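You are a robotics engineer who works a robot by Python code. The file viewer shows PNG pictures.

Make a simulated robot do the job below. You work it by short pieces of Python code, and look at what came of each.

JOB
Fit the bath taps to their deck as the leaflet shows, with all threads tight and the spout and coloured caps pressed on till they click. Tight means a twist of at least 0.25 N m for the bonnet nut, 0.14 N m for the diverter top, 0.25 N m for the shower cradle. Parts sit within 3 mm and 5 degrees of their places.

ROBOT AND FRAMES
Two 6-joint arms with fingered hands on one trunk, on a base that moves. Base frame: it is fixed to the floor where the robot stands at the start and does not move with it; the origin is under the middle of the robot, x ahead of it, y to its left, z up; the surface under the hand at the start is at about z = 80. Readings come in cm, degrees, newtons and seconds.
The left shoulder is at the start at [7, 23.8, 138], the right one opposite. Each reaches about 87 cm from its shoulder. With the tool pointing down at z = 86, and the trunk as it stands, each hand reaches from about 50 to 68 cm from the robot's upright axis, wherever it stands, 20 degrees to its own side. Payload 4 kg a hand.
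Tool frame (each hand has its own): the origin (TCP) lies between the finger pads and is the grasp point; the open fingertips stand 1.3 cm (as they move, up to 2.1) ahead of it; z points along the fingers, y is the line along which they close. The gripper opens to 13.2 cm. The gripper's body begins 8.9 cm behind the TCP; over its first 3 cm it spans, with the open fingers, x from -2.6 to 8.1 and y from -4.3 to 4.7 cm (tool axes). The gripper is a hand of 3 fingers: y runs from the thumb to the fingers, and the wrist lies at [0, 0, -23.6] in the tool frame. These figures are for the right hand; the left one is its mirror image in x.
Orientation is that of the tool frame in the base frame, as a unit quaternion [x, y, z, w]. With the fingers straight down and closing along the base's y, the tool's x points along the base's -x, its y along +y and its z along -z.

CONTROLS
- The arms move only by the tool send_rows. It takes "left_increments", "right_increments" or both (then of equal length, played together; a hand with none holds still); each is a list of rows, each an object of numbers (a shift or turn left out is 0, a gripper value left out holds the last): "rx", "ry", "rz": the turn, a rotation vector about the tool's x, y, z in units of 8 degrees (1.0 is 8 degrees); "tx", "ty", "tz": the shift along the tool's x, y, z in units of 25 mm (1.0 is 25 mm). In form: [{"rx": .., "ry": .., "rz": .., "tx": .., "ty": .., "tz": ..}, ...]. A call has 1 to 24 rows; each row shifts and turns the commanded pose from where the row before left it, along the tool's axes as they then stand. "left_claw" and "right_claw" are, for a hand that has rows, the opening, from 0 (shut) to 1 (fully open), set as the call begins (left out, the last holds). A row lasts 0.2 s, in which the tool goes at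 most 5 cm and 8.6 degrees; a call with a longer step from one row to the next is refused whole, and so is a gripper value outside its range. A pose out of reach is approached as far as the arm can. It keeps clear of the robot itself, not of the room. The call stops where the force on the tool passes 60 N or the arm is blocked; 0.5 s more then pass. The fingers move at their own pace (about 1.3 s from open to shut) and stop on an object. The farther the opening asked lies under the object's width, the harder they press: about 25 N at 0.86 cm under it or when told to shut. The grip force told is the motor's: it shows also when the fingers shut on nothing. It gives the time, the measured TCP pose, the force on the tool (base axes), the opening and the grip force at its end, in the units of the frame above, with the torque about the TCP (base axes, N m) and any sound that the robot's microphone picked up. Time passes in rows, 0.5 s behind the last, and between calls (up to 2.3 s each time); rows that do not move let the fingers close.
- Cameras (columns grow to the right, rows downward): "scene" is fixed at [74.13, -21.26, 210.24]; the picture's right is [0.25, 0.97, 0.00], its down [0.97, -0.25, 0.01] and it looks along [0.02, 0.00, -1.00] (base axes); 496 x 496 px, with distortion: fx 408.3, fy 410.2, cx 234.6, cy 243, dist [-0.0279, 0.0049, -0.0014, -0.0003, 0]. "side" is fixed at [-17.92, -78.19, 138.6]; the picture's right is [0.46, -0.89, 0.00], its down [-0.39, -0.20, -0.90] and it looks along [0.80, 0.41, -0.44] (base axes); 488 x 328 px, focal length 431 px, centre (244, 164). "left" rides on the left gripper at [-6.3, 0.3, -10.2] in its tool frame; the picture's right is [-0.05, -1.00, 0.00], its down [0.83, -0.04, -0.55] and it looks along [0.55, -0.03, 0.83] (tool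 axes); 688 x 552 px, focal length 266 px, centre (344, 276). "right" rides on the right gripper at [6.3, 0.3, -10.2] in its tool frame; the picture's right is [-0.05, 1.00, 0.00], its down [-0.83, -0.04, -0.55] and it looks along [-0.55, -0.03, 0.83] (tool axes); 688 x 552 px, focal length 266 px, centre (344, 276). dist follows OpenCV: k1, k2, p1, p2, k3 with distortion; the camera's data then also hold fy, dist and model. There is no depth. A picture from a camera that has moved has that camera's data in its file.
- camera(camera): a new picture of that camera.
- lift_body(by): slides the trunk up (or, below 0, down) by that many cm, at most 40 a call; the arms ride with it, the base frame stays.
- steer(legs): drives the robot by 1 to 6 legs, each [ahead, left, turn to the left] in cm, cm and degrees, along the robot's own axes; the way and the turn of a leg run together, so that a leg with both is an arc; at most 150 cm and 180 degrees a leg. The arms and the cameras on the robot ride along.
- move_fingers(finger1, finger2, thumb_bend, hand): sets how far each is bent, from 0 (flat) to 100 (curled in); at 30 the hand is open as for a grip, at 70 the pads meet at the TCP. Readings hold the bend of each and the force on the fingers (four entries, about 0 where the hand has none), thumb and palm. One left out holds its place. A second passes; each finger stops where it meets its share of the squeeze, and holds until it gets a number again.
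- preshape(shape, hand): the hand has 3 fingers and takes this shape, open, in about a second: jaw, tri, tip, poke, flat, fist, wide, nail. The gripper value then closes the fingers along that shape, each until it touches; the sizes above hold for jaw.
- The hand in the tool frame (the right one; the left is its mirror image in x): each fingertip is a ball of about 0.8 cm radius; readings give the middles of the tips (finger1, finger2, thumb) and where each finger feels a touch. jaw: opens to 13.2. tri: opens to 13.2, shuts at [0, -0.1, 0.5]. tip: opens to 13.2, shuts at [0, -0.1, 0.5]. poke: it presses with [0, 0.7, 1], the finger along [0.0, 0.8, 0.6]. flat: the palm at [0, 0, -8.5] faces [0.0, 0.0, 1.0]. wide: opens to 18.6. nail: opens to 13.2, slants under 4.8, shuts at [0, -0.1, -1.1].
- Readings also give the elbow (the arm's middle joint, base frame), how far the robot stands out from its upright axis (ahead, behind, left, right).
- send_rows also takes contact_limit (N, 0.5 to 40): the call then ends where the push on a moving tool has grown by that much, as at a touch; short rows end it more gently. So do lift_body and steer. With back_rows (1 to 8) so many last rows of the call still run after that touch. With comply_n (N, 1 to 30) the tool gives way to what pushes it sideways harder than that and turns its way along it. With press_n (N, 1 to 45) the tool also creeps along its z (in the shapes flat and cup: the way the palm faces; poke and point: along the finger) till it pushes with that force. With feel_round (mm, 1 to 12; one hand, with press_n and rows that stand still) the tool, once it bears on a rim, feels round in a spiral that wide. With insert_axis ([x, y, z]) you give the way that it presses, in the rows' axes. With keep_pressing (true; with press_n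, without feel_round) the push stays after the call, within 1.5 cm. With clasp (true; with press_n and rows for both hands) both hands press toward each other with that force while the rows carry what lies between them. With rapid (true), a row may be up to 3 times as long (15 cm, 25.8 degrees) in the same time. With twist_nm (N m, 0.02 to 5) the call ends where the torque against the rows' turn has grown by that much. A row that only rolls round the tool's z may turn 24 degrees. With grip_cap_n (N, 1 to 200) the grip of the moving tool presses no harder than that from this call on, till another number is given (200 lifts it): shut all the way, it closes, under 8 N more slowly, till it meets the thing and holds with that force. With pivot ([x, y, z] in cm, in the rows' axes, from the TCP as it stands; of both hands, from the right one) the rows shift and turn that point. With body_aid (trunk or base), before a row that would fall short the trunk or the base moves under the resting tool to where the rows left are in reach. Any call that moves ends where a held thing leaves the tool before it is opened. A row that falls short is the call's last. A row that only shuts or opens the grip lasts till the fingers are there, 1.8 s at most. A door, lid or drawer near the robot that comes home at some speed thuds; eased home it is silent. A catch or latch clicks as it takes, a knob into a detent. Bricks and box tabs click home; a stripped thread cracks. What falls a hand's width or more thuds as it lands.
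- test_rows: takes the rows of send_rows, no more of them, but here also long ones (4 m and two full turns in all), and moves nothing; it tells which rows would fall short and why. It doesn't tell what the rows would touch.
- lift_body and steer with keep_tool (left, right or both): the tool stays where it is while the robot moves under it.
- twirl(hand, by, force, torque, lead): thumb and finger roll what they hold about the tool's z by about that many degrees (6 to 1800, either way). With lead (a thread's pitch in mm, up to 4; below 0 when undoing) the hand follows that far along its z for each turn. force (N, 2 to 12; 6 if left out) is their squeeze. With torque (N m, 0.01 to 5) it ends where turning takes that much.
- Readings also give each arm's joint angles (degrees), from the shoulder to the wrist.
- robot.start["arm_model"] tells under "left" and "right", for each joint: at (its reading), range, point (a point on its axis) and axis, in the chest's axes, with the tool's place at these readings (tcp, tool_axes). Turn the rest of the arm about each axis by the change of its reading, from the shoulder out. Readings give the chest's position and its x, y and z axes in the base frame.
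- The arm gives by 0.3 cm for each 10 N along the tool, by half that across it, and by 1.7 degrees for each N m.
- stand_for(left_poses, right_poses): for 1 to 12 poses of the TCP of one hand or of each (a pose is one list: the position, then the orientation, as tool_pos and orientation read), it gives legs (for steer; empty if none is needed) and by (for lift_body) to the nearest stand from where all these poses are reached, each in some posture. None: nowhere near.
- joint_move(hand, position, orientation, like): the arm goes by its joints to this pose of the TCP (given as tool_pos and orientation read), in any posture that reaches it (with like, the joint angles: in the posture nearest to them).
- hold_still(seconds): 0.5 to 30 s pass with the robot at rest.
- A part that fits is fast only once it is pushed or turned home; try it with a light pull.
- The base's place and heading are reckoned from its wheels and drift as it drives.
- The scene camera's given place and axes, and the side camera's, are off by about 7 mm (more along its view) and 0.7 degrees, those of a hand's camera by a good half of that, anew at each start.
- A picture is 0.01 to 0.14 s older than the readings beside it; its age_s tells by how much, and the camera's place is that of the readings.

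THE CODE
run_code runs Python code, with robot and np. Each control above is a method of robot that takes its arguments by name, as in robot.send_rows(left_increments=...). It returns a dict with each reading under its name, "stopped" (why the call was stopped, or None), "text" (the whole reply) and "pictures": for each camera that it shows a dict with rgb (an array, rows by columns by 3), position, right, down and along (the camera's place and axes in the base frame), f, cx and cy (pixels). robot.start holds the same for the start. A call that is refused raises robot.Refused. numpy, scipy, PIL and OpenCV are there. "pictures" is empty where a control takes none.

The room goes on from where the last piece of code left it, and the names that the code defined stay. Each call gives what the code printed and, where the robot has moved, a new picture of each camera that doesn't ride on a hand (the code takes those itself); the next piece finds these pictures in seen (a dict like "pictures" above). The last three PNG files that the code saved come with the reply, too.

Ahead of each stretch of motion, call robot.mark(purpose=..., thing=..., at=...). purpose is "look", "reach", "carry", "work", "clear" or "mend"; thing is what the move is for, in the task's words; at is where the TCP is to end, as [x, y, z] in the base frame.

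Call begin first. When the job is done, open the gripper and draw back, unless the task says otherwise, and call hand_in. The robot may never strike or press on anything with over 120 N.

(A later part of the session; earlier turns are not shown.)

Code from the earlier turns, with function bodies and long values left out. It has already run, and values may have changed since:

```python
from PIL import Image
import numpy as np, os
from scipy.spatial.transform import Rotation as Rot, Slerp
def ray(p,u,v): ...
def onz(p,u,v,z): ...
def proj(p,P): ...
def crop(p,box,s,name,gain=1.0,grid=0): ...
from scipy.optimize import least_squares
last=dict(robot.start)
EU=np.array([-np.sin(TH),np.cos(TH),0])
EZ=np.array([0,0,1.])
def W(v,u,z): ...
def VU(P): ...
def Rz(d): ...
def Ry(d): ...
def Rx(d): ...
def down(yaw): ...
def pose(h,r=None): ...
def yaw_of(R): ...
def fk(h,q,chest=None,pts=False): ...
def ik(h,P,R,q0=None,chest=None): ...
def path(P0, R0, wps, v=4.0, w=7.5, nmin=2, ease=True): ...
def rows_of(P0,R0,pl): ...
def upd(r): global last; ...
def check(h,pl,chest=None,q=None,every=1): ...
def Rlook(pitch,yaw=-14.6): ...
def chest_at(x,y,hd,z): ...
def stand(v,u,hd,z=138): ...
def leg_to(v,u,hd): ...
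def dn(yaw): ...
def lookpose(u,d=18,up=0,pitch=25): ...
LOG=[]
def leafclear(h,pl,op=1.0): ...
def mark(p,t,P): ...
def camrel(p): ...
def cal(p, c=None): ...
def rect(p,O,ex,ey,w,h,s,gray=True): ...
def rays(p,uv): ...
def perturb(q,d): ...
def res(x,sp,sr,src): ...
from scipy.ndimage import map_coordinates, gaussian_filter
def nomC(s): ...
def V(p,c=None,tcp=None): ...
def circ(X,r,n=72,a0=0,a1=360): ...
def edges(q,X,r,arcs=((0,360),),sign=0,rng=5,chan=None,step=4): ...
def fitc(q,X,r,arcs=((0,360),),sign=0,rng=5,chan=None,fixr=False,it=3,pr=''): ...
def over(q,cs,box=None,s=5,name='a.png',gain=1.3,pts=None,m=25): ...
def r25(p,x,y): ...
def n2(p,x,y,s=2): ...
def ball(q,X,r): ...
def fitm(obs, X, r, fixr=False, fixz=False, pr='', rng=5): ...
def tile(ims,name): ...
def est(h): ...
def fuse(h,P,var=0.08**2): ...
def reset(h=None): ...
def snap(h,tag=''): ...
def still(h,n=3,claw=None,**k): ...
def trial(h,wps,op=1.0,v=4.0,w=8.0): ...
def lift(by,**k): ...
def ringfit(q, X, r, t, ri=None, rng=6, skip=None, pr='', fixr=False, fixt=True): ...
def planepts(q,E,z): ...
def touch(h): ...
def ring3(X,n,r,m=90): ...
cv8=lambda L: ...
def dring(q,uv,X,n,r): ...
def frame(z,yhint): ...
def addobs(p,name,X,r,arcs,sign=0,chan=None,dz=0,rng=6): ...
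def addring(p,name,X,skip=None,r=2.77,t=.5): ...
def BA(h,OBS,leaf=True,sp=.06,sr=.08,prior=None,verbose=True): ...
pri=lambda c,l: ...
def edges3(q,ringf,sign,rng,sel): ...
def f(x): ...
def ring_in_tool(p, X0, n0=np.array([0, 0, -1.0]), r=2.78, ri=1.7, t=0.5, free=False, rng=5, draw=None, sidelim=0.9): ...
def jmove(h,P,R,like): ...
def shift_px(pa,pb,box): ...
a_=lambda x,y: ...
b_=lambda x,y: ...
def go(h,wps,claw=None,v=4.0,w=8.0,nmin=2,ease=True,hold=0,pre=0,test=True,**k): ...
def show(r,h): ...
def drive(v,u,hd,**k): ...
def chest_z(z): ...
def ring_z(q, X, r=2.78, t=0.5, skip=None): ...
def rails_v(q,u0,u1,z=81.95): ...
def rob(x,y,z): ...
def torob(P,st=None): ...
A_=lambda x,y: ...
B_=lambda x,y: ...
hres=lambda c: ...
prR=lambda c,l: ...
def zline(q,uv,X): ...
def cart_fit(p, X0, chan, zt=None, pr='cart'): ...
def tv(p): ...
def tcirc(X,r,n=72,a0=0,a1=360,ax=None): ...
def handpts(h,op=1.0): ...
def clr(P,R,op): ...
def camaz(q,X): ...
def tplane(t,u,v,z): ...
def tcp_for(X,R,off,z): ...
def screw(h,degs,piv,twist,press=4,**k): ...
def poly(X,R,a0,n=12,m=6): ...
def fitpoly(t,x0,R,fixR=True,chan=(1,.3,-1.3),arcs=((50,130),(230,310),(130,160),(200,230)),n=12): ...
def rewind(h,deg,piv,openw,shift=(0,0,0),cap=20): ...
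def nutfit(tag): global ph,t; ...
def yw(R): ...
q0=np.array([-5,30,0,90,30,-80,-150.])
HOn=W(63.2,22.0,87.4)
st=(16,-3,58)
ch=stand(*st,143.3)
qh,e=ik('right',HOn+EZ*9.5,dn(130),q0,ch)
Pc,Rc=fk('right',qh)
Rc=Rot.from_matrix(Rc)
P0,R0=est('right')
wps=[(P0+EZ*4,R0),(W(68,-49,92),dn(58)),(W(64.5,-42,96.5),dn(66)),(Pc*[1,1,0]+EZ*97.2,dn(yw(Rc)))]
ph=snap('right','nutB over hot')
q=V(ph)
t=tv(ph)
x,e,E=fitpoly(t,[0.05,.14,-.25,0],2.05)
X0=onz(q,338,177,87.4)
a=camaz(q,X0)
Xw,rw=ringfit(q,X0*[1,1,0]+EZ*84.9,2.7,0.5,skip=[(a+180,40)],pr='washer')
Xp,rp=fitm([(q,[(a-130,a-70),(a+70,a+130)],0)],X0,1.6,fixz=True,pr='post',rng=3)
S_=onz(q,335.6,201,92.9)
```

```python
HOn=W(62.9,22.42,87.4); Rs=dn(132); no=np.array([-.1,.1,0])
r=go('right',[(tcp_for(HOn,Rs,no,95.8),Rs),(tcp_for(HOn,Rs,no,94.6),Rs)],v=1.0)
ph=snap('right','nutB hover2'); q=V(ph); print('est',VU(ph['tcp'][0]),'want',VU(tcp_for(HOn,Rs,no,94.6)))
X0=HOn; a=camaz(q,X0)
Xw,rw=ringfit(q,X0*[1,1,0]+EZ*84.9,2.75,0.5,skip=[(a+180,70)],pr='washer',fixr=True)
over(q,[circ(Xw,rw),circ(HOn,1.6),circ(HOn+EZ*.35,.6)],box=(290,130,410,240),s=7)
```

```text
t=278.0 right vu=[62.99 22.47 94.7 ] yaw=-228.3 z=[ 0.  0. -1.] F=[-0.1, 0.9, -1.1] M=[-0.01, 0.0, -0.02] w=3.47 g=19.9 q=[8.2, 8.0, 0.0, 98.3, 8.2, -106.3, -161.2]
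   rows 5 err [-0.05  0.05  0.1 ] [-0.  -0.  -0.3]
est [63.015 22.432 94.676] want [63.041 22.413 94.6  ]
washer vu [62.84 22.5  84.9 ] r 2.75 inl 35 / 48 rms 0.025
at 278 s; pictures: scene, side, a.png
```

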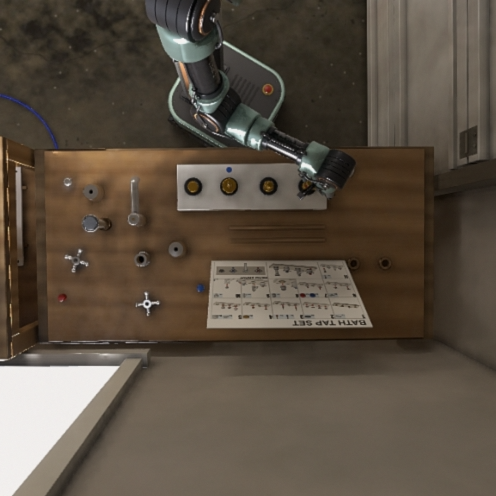

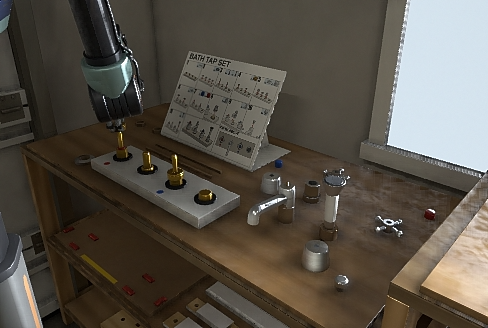

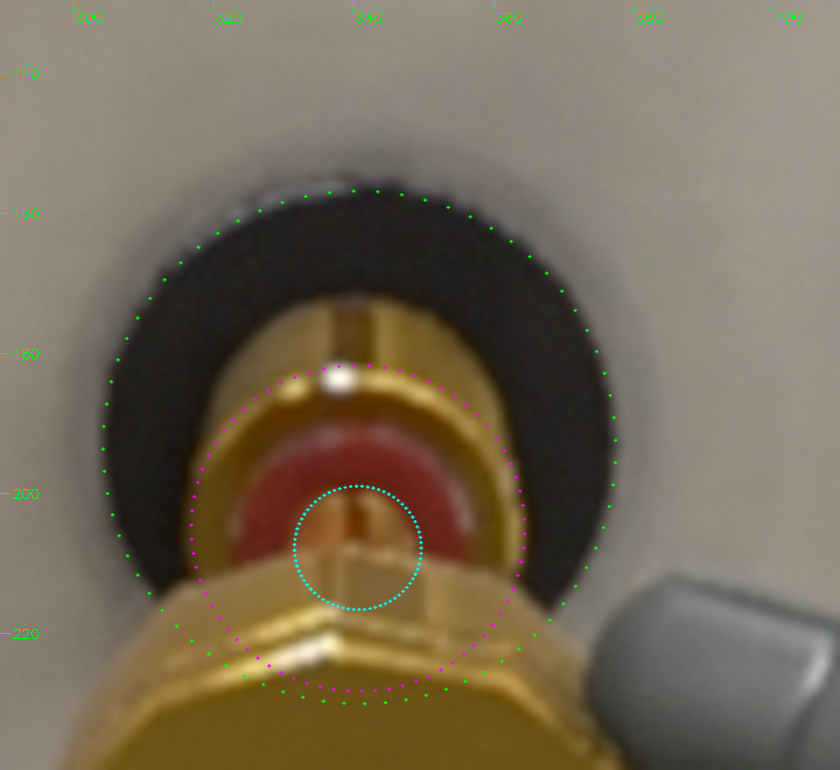

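```python
HOn=W(62.91,22.43,87.4)
r=go('right',[(tcp_for(HOn,Rs,no,89.4),Rs)],v=0.5,contact_limit=4,ease=False)
if not r['stopped']:
    r=go('right',[(tcp_for(HOn,Rs,no,87.9),Rs)],v=0.25,contact_limit=4,ease=False)
x=nutfit('nutB on post')
over(t,[poly(x[:3],2.05,x[3])],box=(250,160,430,365),s=4,name='a.png')
```

```text
t=280.6 right vu=[63.04 22.63 89.19] yaw=-228.3 z=[ 0.  0. -1.] F=[-0.5, -0.4, -1.7] M=[-0.01, 0.0, 0.0] w=3.47 g=19.8 q=[7.4, 6.8, 0.0, 89.3, 6.7, -96.6, -162.5]
   rows 11 err [-0.01  0.2  -0.21] [-0.  -0.  -0.3]
t=282.0 right vu=[63.06 22.43 88.8 ] yaw=-228.3 z=[-0.001 -0.002 -1.   ] F=[1.1, 0.2, 1.0] M=[-0.04, -0.01, 0.03] w=3.48 g=19.6 q=[7.4, 6.7, 0.0, 88.7, 6.6, -96.0, -162.5]
    stopped in row 4 (right hand): the force on the tool changed by as much as was asked; the commanded pose now lies on the row's line, as far along as the tool got
   rows 6 err [0.01 0.01 0.9 ] [-0.1   0.06 -0.3 ]
  nut [-0.12  0.08 -0.26 -0.61] 0.013 top z 89.01
at 282 s; pictures: scene, side, a.png
```

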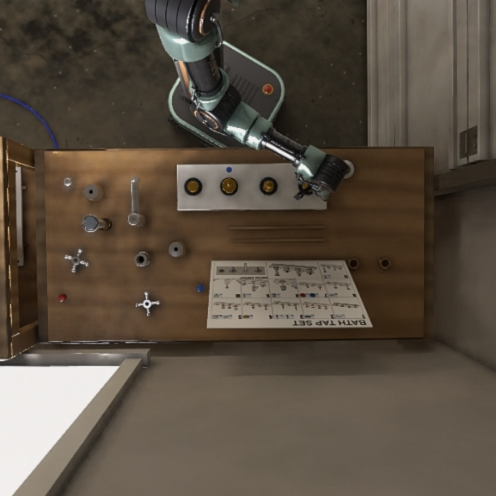

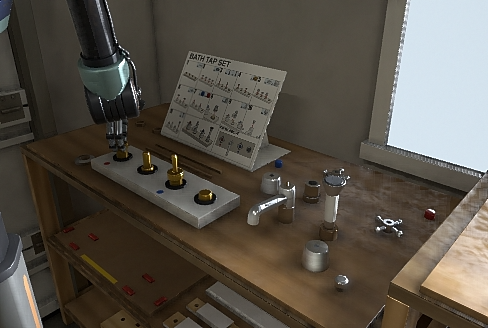

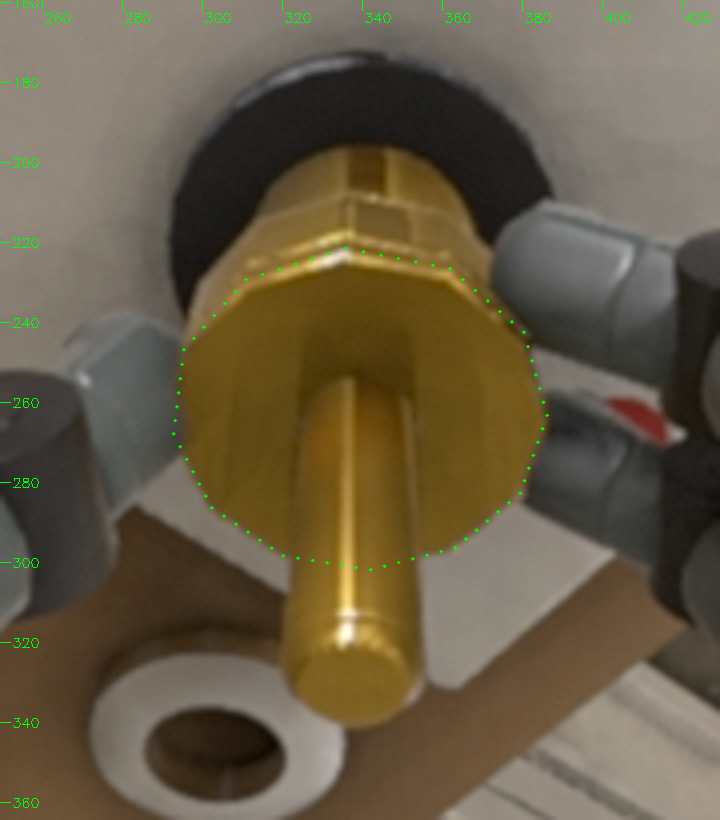

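```python
mark('work','bonnet nut',est('right')[0]-EZ*.6)
r=screw('right',[8,14]+[22]*13+[14],[-.1,0.09,0],0.3,press=4)
x=nutfit('nutB s1')
def stemrow(p):
    im=gaussian_filter(p['rgb'].astype(float)@np.array([1,0.3,-1.3]),.6); col=im[335:372,335:343].mean(1); return 335+np.gradient(col).argmin()
print(stemrow(ph))
over(t,[poly(x[:3],2.05,x[3])],box=(250,160,430,365),s=4,name='a.png')
```

```text
t=286.6 right vu=[63.12 22.55 88.38] yaw=-190.4 z=[-0.002  0.002 -1.   ] F=[3.7, -1.8, 4.3] M=[-0.04, 0.02, 0.06] w=3.51 g=20.3 q=[7.5, 6.7, 0.0, 87.6, 6.7, -95.0, 159.4]
   turned 321.9 ff [10.0, 10.8, 0.0, 0.0, 19.0, 0.0]
  nut [-0.09  0.08 -0.35 28.67] 0.011 top z 88.71
350
at 287 s; pictures: scene, side, a.png
```

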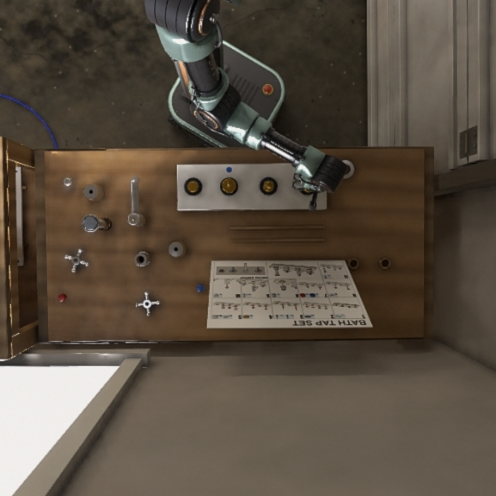

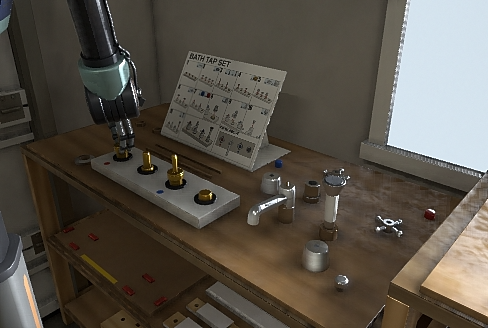

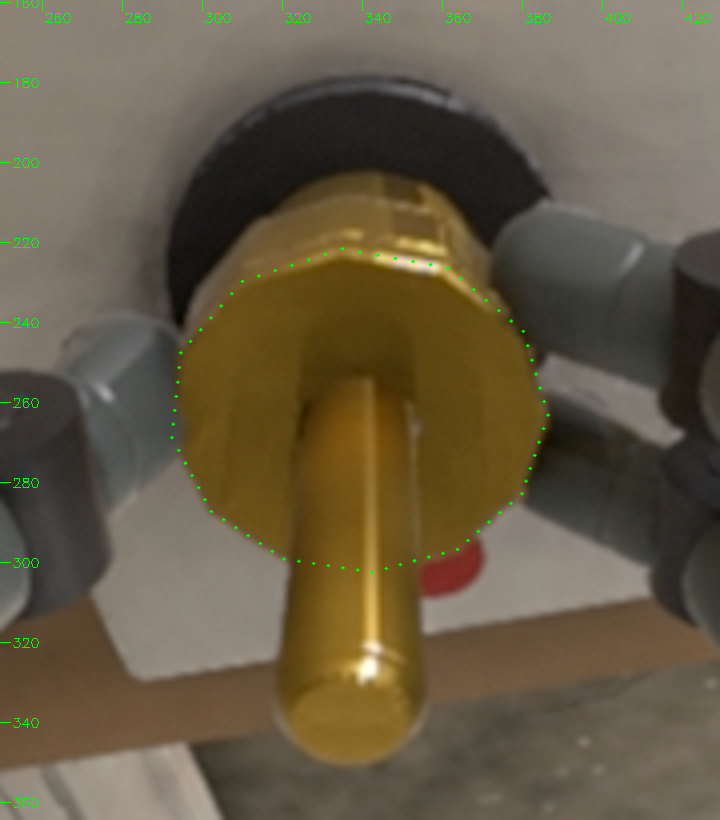

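```python
for i in range(4):
    back=last['right_joint angles'][6]+163
    r=rewind('right',back,[x[0],x[1],0],5.4,shift=(x[0]-.03,x[1]-.14,x[2]+.25))
    x=nutfit('rew')
    r=still('right',1,claw=0,grip_cap_n=24)
    degs=[8,14]+[22]*13+[16] if i<1 else ([8,14]+[18]*16+[14] if i<2 else [6,10]+[12]*22)
    r=screw('right',degs,[x[0],x[1]-.03,0],0.3,press=2)
    x=nutfit('scr'); print(stemrow(ph))
    if r['stopped'] or abs(r['right_moment'][2])>.15: break
over(t,[poly(x[:3],2.05,x[3])],box=(250,170,430,375),s=3,name='a.png')
```

```text
t=291.9 right vu=[63.01 22.69 88.28] yaw=-227.7 z=[-0.001 -0.004 -1.   ] F=[-0.9, 0.2, 0.2] M=[0.02, -0.02, 0.04] w=5.38 g=0.2 q=[7.6, 6.3, 0.0, 87.6, 6.2, -95.1, -163.3]
  nut [ 0.29  0.08 -0.43 21.44] 0.011 top z 88.68
t=293.2 right vu=[62.9  22.66 88.3 ] yaw=-227.8 z=[ 0.002 -0.001 -1.   ] F=[0.3, 0.3, -0.1] M=[-0.07, 0.05, -0.1] w=3.52 g=23.9 q=[7.6, 6.3, 0.0, 87.5, 6.2, -95.0, -163.1]
   tips [[1.23, 2.54, 0.48], [-1.14, 2.42, 0.58], [0.06, -2.51, 0.34]] ff [6.5, 7.0, 0.0, 0.0, 13.9, 0.1]
t=297.6 right vu=[62.85 22.66 88.07] yaw=-191.6 z=[ 0.002  0.    -1.   ] F=[0.8, 3.2, 1.0] M=[-0.04, 0.05, 0.08] w=3.44 g=24.1 q=[7.2, 6.1, 0.0, 87.6, 6.0, -94.7, 160.8]
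   turned 323.9 ff [11.5, 11.9, 0.0, 0.0, 23.9, 0.1]
  nut [ 0.28  0.13 -0.46 -9.1 ] 0.012 top z 88.52
348
t=302.2 right vu=[63.   22.37 88.16] yaw=-227.6 z=[-0.002  0.001 -1.   ] F=[0.7, -0.5, 0.3] M=[-0.02, 0.0, -0.01] w=5.44 g=0.0 q=[7.3, 6.9, 0.0, 87.6, 6.9, -94.9, -163.3]
  nut [ 0.01  0.1  -0.38 12.78] 0.012 top z 88.49
t=303.9 right vu=[62.98 22.39 88.12] yaw=-227.8 z=[-0.004 -0.001 -1.   ] F=[-0.1, -0.8, -0.6] M=[-0.03, 0.01, 0.03] w=3.48 g=17.9 q=[7.3, 6.8, 0.0, 87.5, 6.9, -94.9, -163.1]
   tips [[1.19, 2.36, 0.47], [-1.2, 2.52, 0.54], [0.05, -2.51, 0.28]] ff [6.6, 7.4, 0.1, 0.0, 13.8, 0.0]
t=308.4 right vu=[63.05 22.6  87.78] yaw=-191.8 z=[-0.004  0.004 -1.   ] F=[0.1, 0.9, 3.5] M=[-0.03, 0.01, 0.02] w=3.47 g=24.3 q=[7.3, 6.9, 0.0, 87.1, 7.2, -94.2, 160.8]
   turned 323.9 ff [11.0, 12.5, 0.0, 0.0, 23.7, 0.0]
  nut [-0.03  0.08 -0.45 12.44] 0.012 top z 88.26
359
t=313.5 right vu=[63.06 22.55 87.83] yaw=-227.7 z=[-0.002  0.001 -1.   ] F=[0.3, -0.6, 0.2] M=[-0.01, -0.01, 0.0] w=5.36 g=0.0 q=[7.3, 6.8, 0.0, 87.2, 6.9, -94.5, -163.3]
  nut [-0.01  0.14 -0.44  7.21] 0.01 top z 88.25
t=314.8 right vu=[63.09 22.41 87.96] yaw=-227.8 z=[-0.002 -0.001 -1.   ] F=[-0.2, -0.4, -0.5] M=[-0.01, 0.0, 0.05] w=3.51 g=23.7 q=[7.3, 6.7, 0.0, 87.2, 6.9, -94.4, -163.2]
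   tips [[1.21, 2.4, 0.53], [-1.25, 2.53, 0.49], [0.02, -2.6, 0.36]] ff [6.5, 7.4, 0.0, 0.1, 13.5, 0.1]
t=319.1 right vu=[62.79 22.91 87.89] yaw=-74.2 z=[ 0.001  0.013 -1.   ] F=[0.3, 5.6, 0.0] M=[-0.03, -0.02, -0.31] w=3.33 g=24.0 q=[7.0, 6.3, 0.0, 87.5, 6.7, -93.8, 43.3]
    stopped in row 20 (right hand): the torque grew by the amount asked; the commanded pose is now the measured one
   turned 206.5 ff [9.6, 15.6, 0.0, 0.1, 24.4, 0.1]
  nut [-0.32  0.01 -0.55  4.28] 0.011 top z 88.42
368
at 319 s; pictures: scene, side, a.png
```

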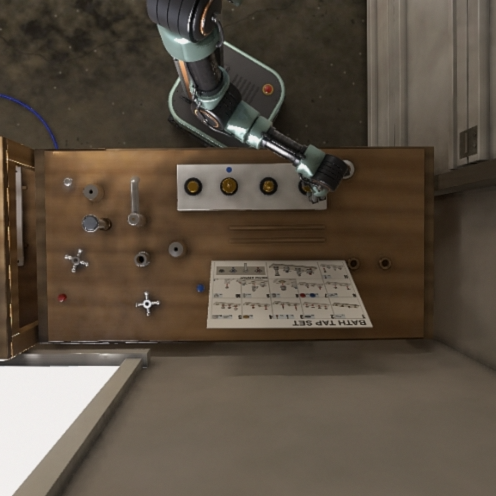

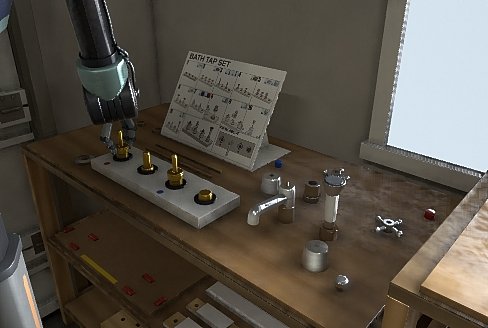

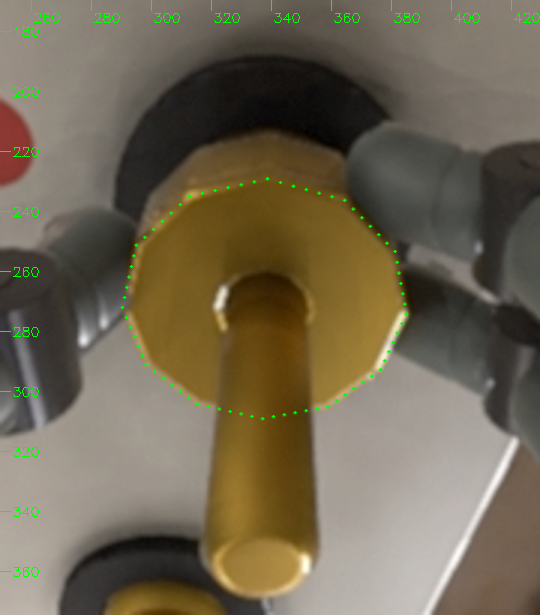

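```python
yaw0=yaw_of(pose('right')[1]); a0=x[3]
r=screw('right',[1.5]*16,[-0.2,0.05,0],0.68,press=0,grip_cap_n=28)
x=nutfit('snug'); print('hand turned',yaw0-yaw_of(pose('right')[1]),'nut in hand',x[3]-a0)
```

```text
t=325.6 right vu=[62.81 23.21 87.88] yaw=-96.7 z=[-0.003  0.021 -1.   ] F=[3.8, 12.1, -0.8] M=[-0.01, -0.07, 0.48] w=3.21 g=25.0 q=[7.1, 6.4, 0.0, 87.5, 7.2, -93.4, 65.8]
   turned 22.5 ff [13.0, 16.0, 0.0, 0.0, 20.4, 0.0]
  nut [-0.59  0.11 -0.57 16.18] 0.014 top z 88.45
hand turned 22.478605991205967 nut in hand 11.892519247691965
at 326 s; pictures: scene, side
```

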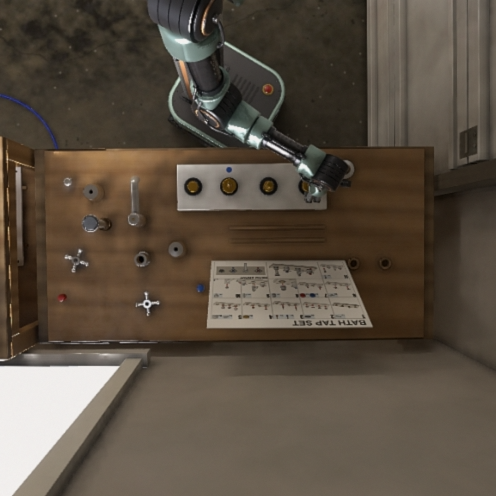

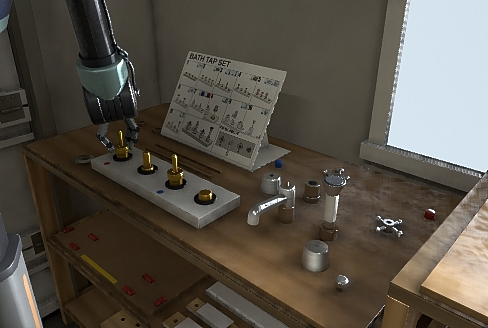

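```python
RG=W(57.7,34.7,82.2)
ims=[];good=[]
for i,p in enumerate(LOG):
    if p['cam'] not in('left','right') or 'tcp' not in p: continue
    qq=V(p); c=proj(qq,np.array([RG]))[0]; d=(RG-qq['position'])@qq['along']
    if d>0 and 40<c[0]<650 and 30<c[1]<440 and d<32:
        good.append(i); 
print([(i,LOG[i]['tag']) for i in good])
for i in good[-12:]:
    p=LOG[i]; qq=V(p); c=proj(qq,np.array([RG]))[0].astype(int)
    ims.append(crop(p,(c[0]-55,c[1]-55,c[0]+55,c[1]+55),3,None,1.4,20))
rows_=[np.hstack(ims[i:i+4]) for i in range(0,len(ims)-3,4)]
Image.fromarray(np.vstack(rows_)).save('a.png')
```

```text
[(19, 'hot hover'), (20, 'hot hover2'), (21, 'lean pre'), (22, 'lean in'), (23, 'lean grip'), (24, 'hot hover3'), (25, 'hot down'), (26, 'w1 pre'), (32, 'sp hover'), (33, 'wd low'), (34, 'wd grip'), (35, 'wd lift'), (36, 'wd lift2'), (37, 'wd rails'), (38, 'wd seated'), (45, 'w3 rails'), (59, 'after drive'), (64, 'hot cart'), (65, 'hot cart in'), (66, 'hot cart rel'), (93, 'nutB over hot'), (94, 'nutB hover2'), (95, 'nutB on post'), (96, 'nutB s1'), (97, 'rew'), (98, 'scr'), (99, 'rew'), (100, 'scr'), (101, 'rew')]
at 326 s; pictures: a.png
```

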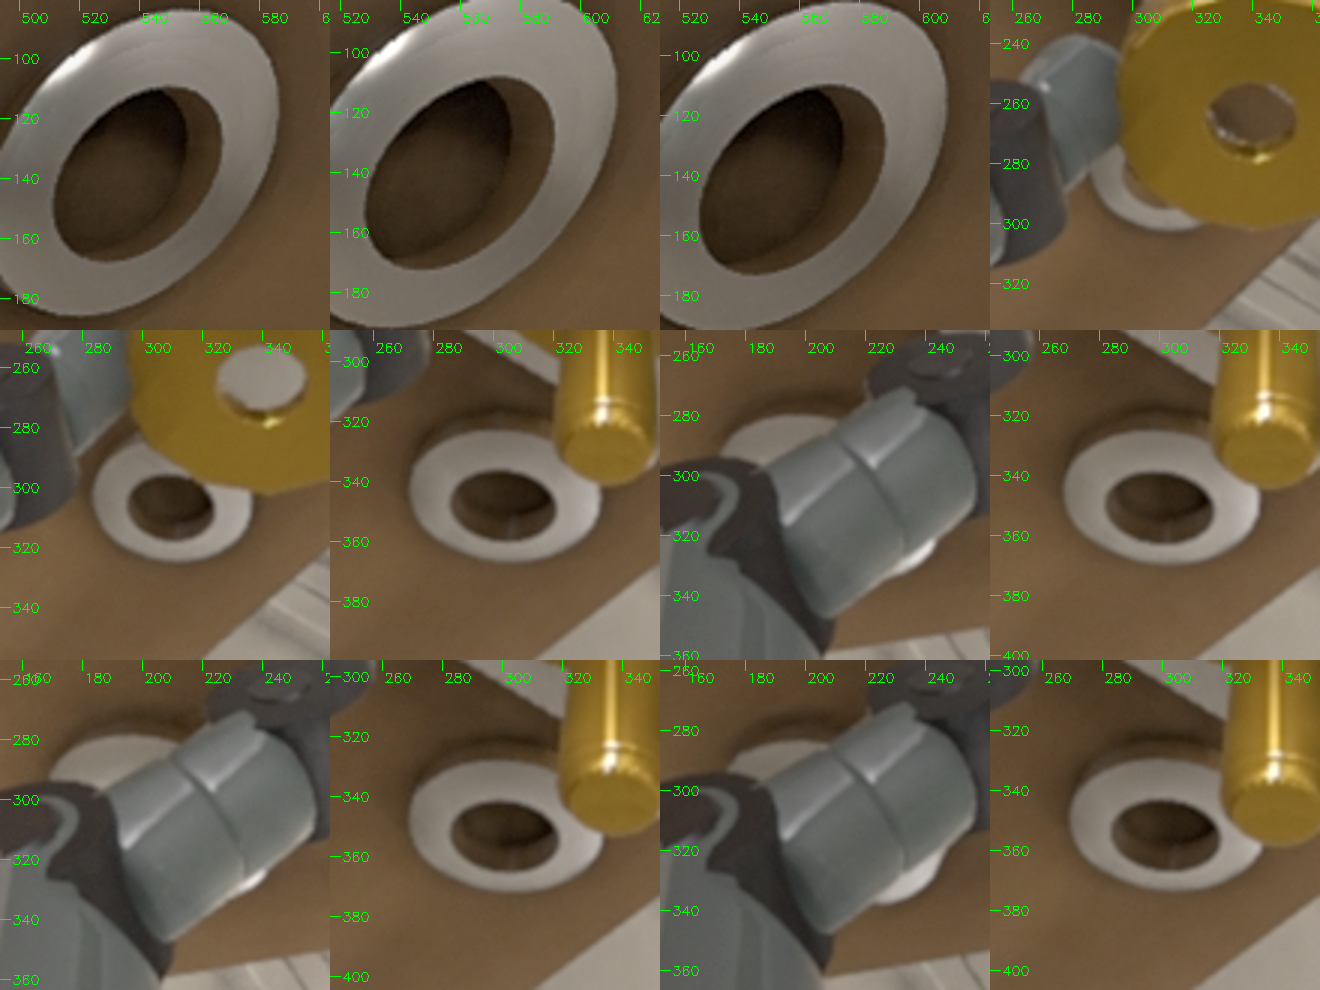

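```python
qs=[V(LOG[i]) for i in (94,95,97,101)]
X0=onz(qs[1],302.5,345,82.0); print(VU(X0)); a=camaz(qs[1],X0); print(a)
Xo,ro=fitm([(qs[0],[(a+60,a+250)],-1)]+[(k,[(a+10,a+250)],-1) for k in qs[1:]],X0,2.9,pr='outer',rng=4)
Xi,ri=fitm([(k,[(0,360)],1) for k in qs[1:]]+[(qs[0],[(a+40,a+290)],1)],X0+EZ*.3,1.7,pr='inner',rng=4)
ql=[V(LOG[i]) for i in (64,65,66)]
X1=onz(ql[0],536,137,82.0); print(VU(X1))
Xo1,ro1=fitm([(k,[(0,360)],-1) for k in ql],X1,2.9,pr='outer L',rng=6)
Xi1,ri1=fitm([(k,[(0,360)],1) for k in ql],X1+EZ*.3,1.7,pr='inner L',rng=6)
A=over(qs[1],[circ(Xo,ro,36),circ(Xi,ri,36),circ(Xo*[1,1,0]+EZ*81.2,ro,36),circ(Xi*[1,1,0]+EZ*81.2,ri,36)],s=7,name=None,gain=1.8,box=(255,300,350,385))
B=over(ql[0],[circ(Xo1,ro1,36),circ(Xi1,ri1,36),circ(Xo1*[1,1,0]+EZ*81.2,ro1,36),circ(Xi1*[1,1,0]+EZ*81.2,ri1,36)],s=5,name=None,gain=1.8,box=(465,70,600,200))
tile([A,B],'a.png')
```

```text
[57.533 34.753 82.   ]
-62.03035916254407
outer vu [57.15 35.19 81.61] r 2.994 inl 175 / 227 rms 0.032
inner vu [57.14 35.23 81.89] r 1.656 inl 272 / 332 rms 0.035
[57.789 33.999 82.   ]
outer L vu [58.02 34.96 80.61] r 3.105 inl 217 / 269 rms 0.025
inner L vu [58.03 35.03 80.84] r 1.782 inl 217 / 270 rms 0.023
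at 326 s; pictures: a.png
```

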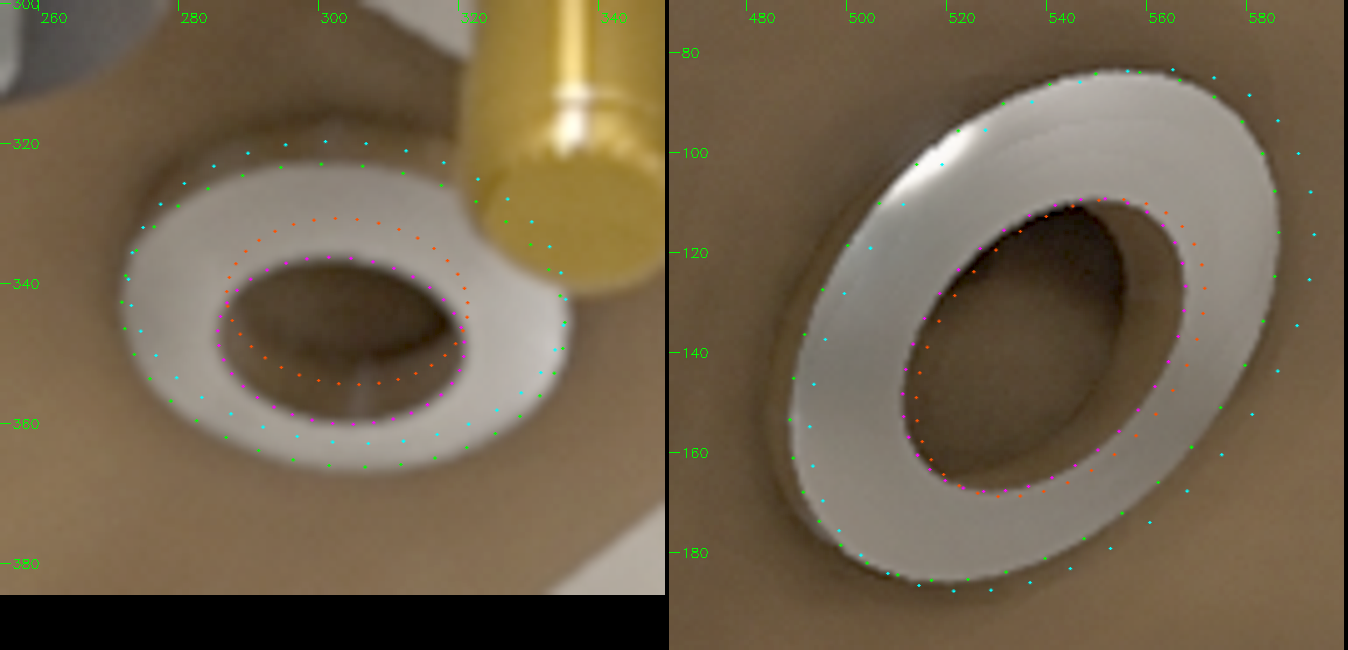

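```python
RG=W(57.5,34.85,82.2); Rr=dn(-92)
P0,R0=est('right')
wps=[(P0+EZ*1.2+EU*1.0,R0),(W(62.3,28,89.3),dn(-94)),(W(58,34.2,88),Rr),(W(57.4,34.85,86.2),Rr)]
check('right',path(P0,R0,wps),every=2)
mark('reach','chrome ring',RG+EZ*.3)
r=go('right',wps,claw=8.0/13.2,pre=2,grip_cap_n=20,v=3)
ph=snap('right','ring hover'); q=V(ph); crop(ph,(240,140,450,320),4,'a.png',1.6,20); Image.fromarray(ph['rgb']).save('b.png')
```

```text
0 [66.9  7.9 89.1] [ 10.   5.   0.  86.   6. -95.  66.] err 0.0 elb [ 44. -15. 113.] wr [ 67.   7. 113.]
2 [66.3 15.3 89. ] [ 20.  -3.   0.  73.  -3. -92.  63.] err 0.0 elb [ 44.  -7. 114.] wr [ 66.  15. 113.]
4 [64.3 19.2 86.2] [ 24.  -8.   0.  61.  -7. -85.  65.] err 0.0 elb [ 44.  -4. 116.] wr [ 64.  19. 110.]
t=330.2 right vu=[57.62 34.38 85.89] yaw=-92.6 z=[-0.    -0.013 -1.   ] F=[0.5, -0.1, 0.2] M=[-0.03, 0.03, -0.01] w=7.98 g=0.0 q=[23.3, -7.7, 0.0, 61.5, -7.5, -85.7, 65.8]
   rows 9 err [ 0.22 -0.47 -0.31] [-0.71  0.19 -0.62]
at 330 s; pictures: scene, side, a.png, b.png
```

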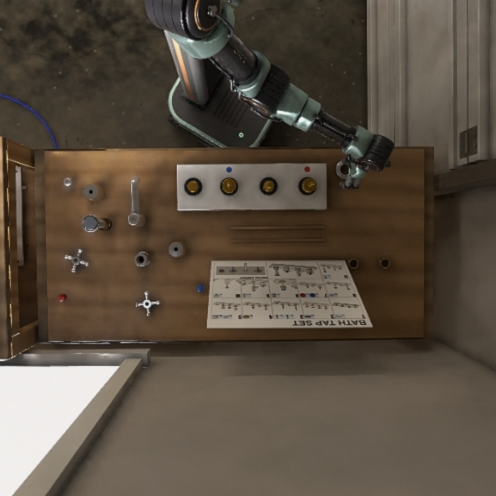

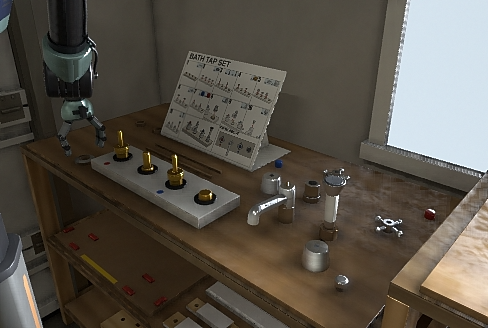

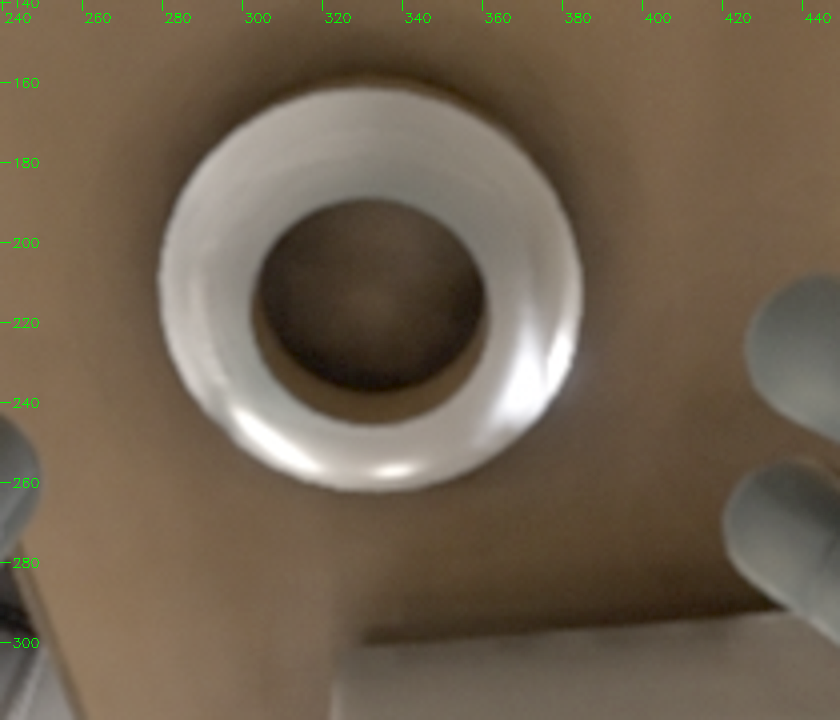

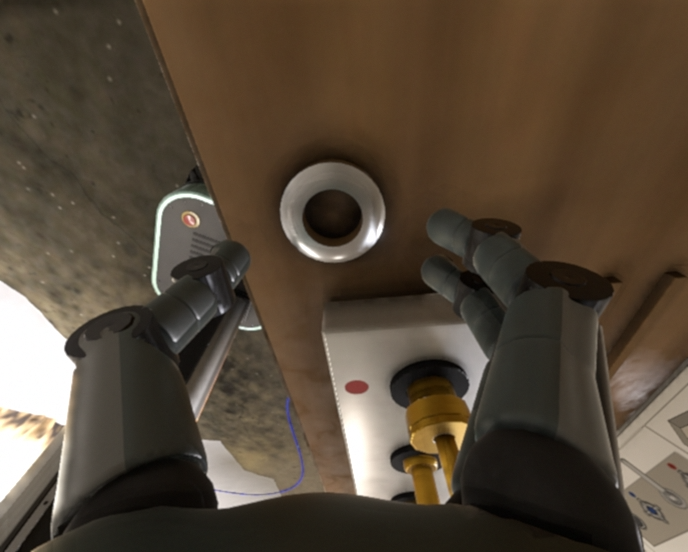

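```python
X0=onz(q,332,211,82.0); a=camaz(q,X0); a1=camaz(qs[1],X0)
Xo,ro=fitm([(q,[(0,360)],-1)]+[(k,[(a1+10,a1+250)],-1) for k in qs[1:2]],X0,2.9,pr='outer',rng=5)
Xi,ri=fitm([(q,[(0,360)],1),(qs[1],[(0,360)],1)],X0+EZ*.3,1.66,pr='inner',rng=5)
Xb,rb=fitm([(q,[(a+120,a+240)],1)],Xi*[1,1,0]+EZ*81.2,ri,pr='inner bottom',rng=3,fixr=True,fixz=True)
for z in(81.8,82,82.2): fitm([(q,[(0,360)],-1)],X0*[1,1,0]+EZ*z,2.9,pr='outer z',rng=5,fixz=True)
over(q,[circ(Xo,ro,36),circ(Xi,ri,36),circ(Xo*[1,1,0]+EZ*81.2,ro,36),circ(Xi*[1,1,0]+EZ*81.2,ri,36)],s=7,gain=1.8,m=10); print(VU(ph['tcp'][0]))
```

```text
outer vu [57.38 34.8  82.02] r 2.904 inl 146 / 146 rms 0.02
inner vu [57.37 34.8  82.32] r 1.628 inl 180 / 180 rms 0.014
inner bottom vu [57.37 34.74 81.2 ] r 1.628 inl 30 / 30 rms 0.006
outer z vu [57.36 34.71 81.8 ] r 2.944 inl 86 / 86 rms 0.01
outer z vu [57.38 34.79 82.  ] r 2.902 inl 86 / 86 rms 0.01
outer z vu [57.39 34.87 82.2 ] r 2.861 inl 86 / 86 rms 0.01
[57.674 34.334 85.881]
at 330 s; pictures: a.png
```

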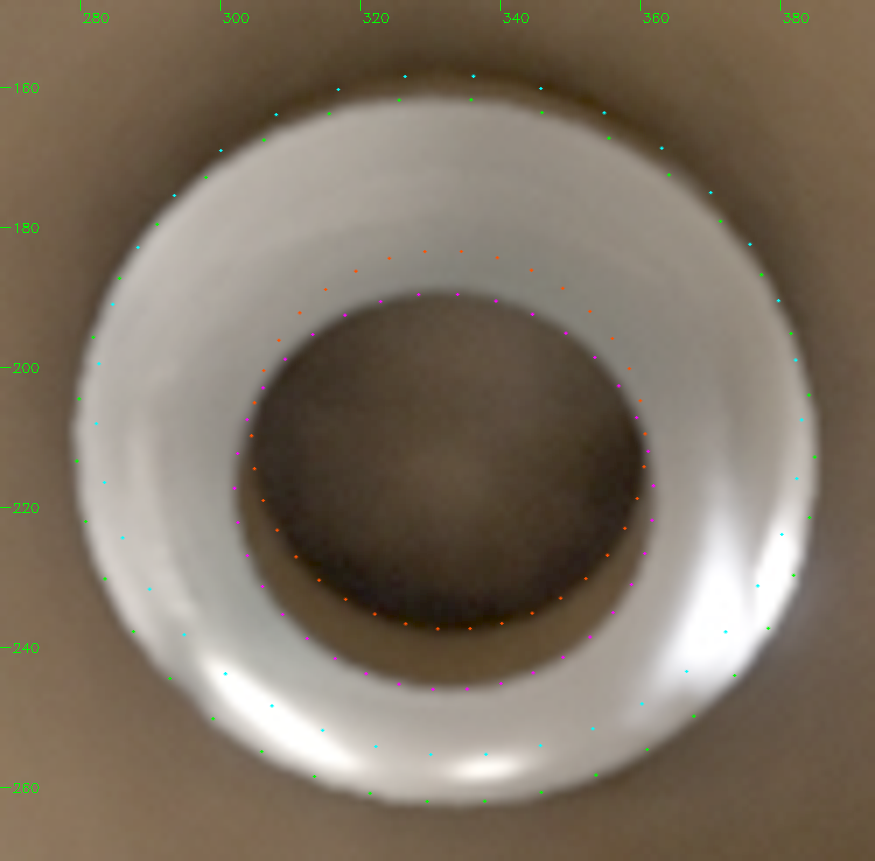

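```python
RG=W(57.38,34.8,82.3); Rr=dn(-92); ro_=np.array([0,.15,0]); print(last['right_fingertips'])
r=go('right',[(tcp_for(RG,Rr,ro_,84.4),Rr),(tcp_for(RG,Rr,ro_,83.0),Rr)],v=1.3,claw=7.0/13.2)
r=go('right',[(tcp_for(RG,Rr,ro_,82.1),Rr)],v=0.2,contact_limit=2.5,ease=False)
ph=snap('right','ring low'); q=V(ph); print(ph['tips']); touch('right')
Xi,ri=fitm([(q,[(0,360)],1)],RG,1.63,pr='inner',rng=5,fixz=True); P,R=ph['tcp']; print(R.inv().apply(Xi-P).round(2))
over(q,[circ(Xi,ri,36),circ(Xi-EZ*.3,2.9,36)],box=(210,170,480,350),s=3,gain=1.6)
```

```text
[[1.2, 4.8, 0.5], [-1.18, 4.82, 0.5], [0.03, -4.86, 0.43]]
t=332.0 right vu=[57.22 34.86 82.97] yaw=-92.0 z=[-0.003 -0.003 -1.   ] F=[-0.6, 0.8, 0.1] M=[0.0, 0.0, -0.01] w=6.99 g=0.1 q=[24.9, -7.7, 0.0, 53.6, -7.2, -78.9, 66.1]
   rows 4 err [-0.01  0.06 -0.03] [-0.14  0.18 -0.04]
t=333.2 right vu=[57.25 34.82 82.69] yaw=-92.0 z=[ 0.    -0.003 -1.   ] F=[-0.3, 0.5, 1.0] M=[0.02, -0.05, -0.01] w=6.99 g=0.2 q=[25.0, -7.5, 0.0, 52.8, -7.1, -78.1, 66.1]
    stopped in row 3 (right hand): the force on the tool changed by as much as was asked; the commanded pose now lies on the row's line, as far along as the tool got
   rows 5 err [0.02 0.01 0.59] [-0.16  0.02 -0.04]
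[[ 1.26  4.31  0.52]
 [-1.19  4.24  0.5 ]
 [ 0.01 -4.29  0.44]]
    ['right_touch: [[1.38, 4.43, 1.4], -, -]']
inner vu [57.29 34.85 82.3 ] r 1.657 inl 90 / 90 rms 0.005
[0.13 0.04 0.36]
at 333 s; pictures: scene, side, a.png
```

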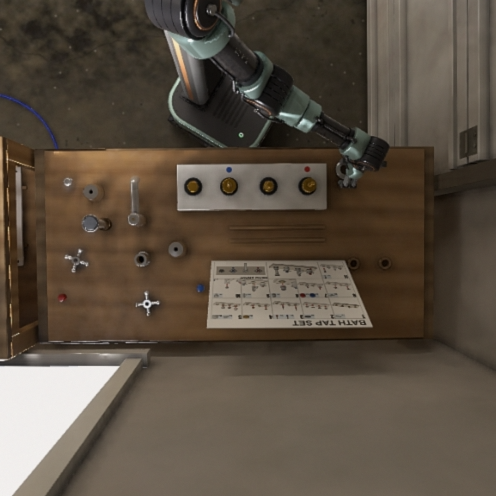

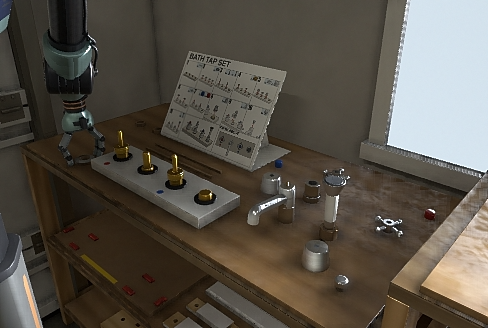

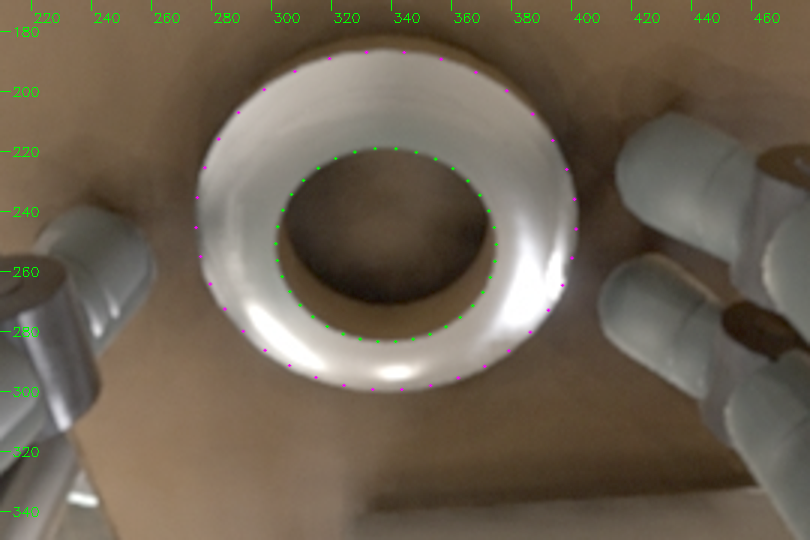

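```python
P0=est('right')[0]
r=upd(robot.send_rows(right_increments=[{'tz':0.1/2.5},{'tz':0.},{'tz':0.}],right_claw=0.,grip_cap_n=8)); show(r,'right'); reset('right'); touch('right'); print(r['right_fingertips'],r['right_finger forces'])
ph=snap('right','ring grip'); q=V(ph)
Xi,ri=fitm([(q,[(0,360)],1)],RG,1.65,pr='inner',rng=5,fixz=True); P,R=ph['tcp']; print(R.inv().apply(Xi-P).round(2))
over(q,[circ(Xi,ri,36),circ(Xi-EZ*.3,2.9,36)],box=(210,170,480,350),s=3,gain=1.6)
```

```text
t=334.9 right vu=[57.29 34.74 82.56] yaw=-92.0 z=[ 0.006 -0.002 -1.   ] F=[0.4, 0.3, 1.9] M=[-0.03, -0.1, 0.0] w=5.07 g=7.6 q=[25.1, -7.6, 0.0, 52.6, -7.3, -77.9, 66.2]
    ['right_touch: [[1.17, 3.05, 0.76], [-1.01, 2.85, 0.8], [0.01, -2.86, 0.38]]']
[[1.23, 3.47, 0.49], [-1.28, 3.27, 0.45], [0.01, -3.45, 0.39]] [4.9, 4.6, 0.0, 0.0, 6.2, 0.1]
inner vu [57.38 34.82 82.3 ] r 1.642 inl 90 / 90 rms 0.005
[0.17 0.06 0.25]
at 335 s; pictures: scene, side, a.png
```

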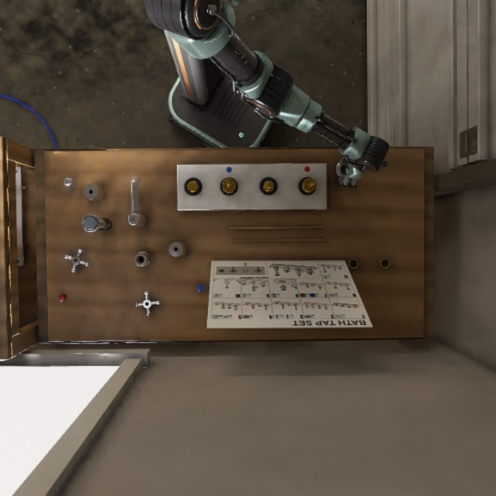

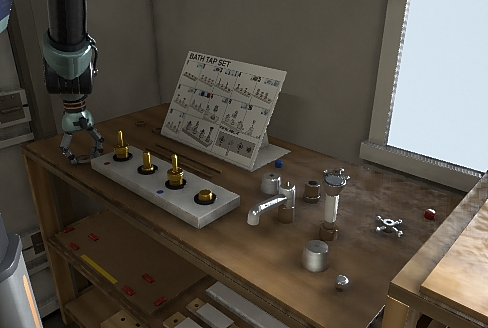

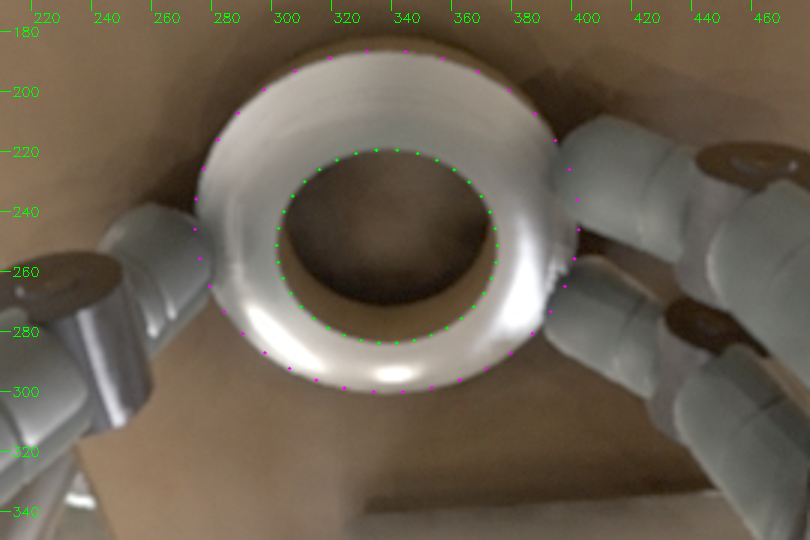

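```python
SPn=W(62.77,10.42,85.6)
mark('carry','chrome ring',SPn+EZ*.6)
P0,R0=est('right')
r=go('right',[(P0+EZ*2.5,Rr)],v=1.0)
ph=snap('right','ring lift'); t=tv(ph); touch('right'); print(r['right_finger forces'])
def ringtool(t,z0=.25):
    # fit inner top edge and outer edge in the tool frame, with tilt
    im=gaussian_filter(t['rgb'].astype(float).mean(2),.6); x=np.array([.15,.08,z0,0,0])
    for rng in (6,2.5):
        ax=np.array([x[3],x[4],1.]); ax/=np.linalg.norm(ax); Es=[]
        for (rr,dz,arcs) in((1.65,0,[(0,360)]),(2.9,.3,[(-40,40),(140,220)])):
            C=tcirc(x[:3]+ax*dz,rr,120,ax=ax); C2=tcirc(x[:3]+ax*dz,rr*1.03,120,ax=ax); A=proj(t,C); N=proj(t,C2)-A; N/=np.linalg.norm(N,axis=1)[:,None]; E=[]
            for k,(a_,n_) in enumerate(zip(A,N)):
                if not any(((k*3-a0)%360)<=(a1-a0) for a0,a1 in arcs): continue
                s=np.arange(-rng,rng+.01,.25); pts=a_+np.outer(s,n_); g=np.abs(np.gradient(map_coordinates(im,[pts[:,1],pts[:,0]],order=1))); j=g.argmax()
                if 0<j<len(s)-1 and g[j]>.6: E.append(pts[j])
            Es.append((np.array(E),rr,dz))
        def f(y):
            ax=np.array([y[3],y[4],1.]); ax/=np.linalg.norm(ax); out=[]
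            for E,rr,dz in Es:
                c=y[:3]+ax*dz
                for u,v in E:
                    o,d=ray(t,u,v); p=o+d*((c-o)@ax)/(d@ax); out.append(np.linalg.norm(p-c)-rr)
            return np.array(out)
        s=least_squares(f,x,loss='cauchy',f_scale=.03); x=s.x
    print('ring in tool',x[:3].round(2),'tilt',np.degrees(x[3:]).round(1),'med',np.median(np.abs(s.fun)).round(3)); return x
xr=ringtool(tv(LOG[-2])); xr=ringtool(t)
crop(ph,(210,170,480,350),3,'a.png',1.5,20)
```

```text
t=336.1 right vu=[57.   34.58 85.07] yaw=-92.2 z=[ 0.    -0.003 -1.   ] F=[-1.1, -0.6, -1.2] M=[-0.02, 0.0, 0.01] w=5.0 g=7.8 q=[23.1, -8.0, 0.0, 60.1, -7.5, -83.5, 65.4]
   rows 4 err [-0.31 -0.07  0.02] [-0.16  0.02 -0.2 ]
    ['right_touch: [[1.01, 2.6, 0.5], [-0.97, 2.72, 0.46], [0.16, -2.78, 0.44]]']
[3.7, 3.7, 0.1, 0.0, 7.3, 0.0]
ring in tool [0.14 0.06 0.31] tilt [-0.3 -0.5] med 0.01
ring in tool [0.15 0.03 0.31] tilt [-0.2 -0.7] med 0.01
at 336 s; pictures: scene, side, a.png
```

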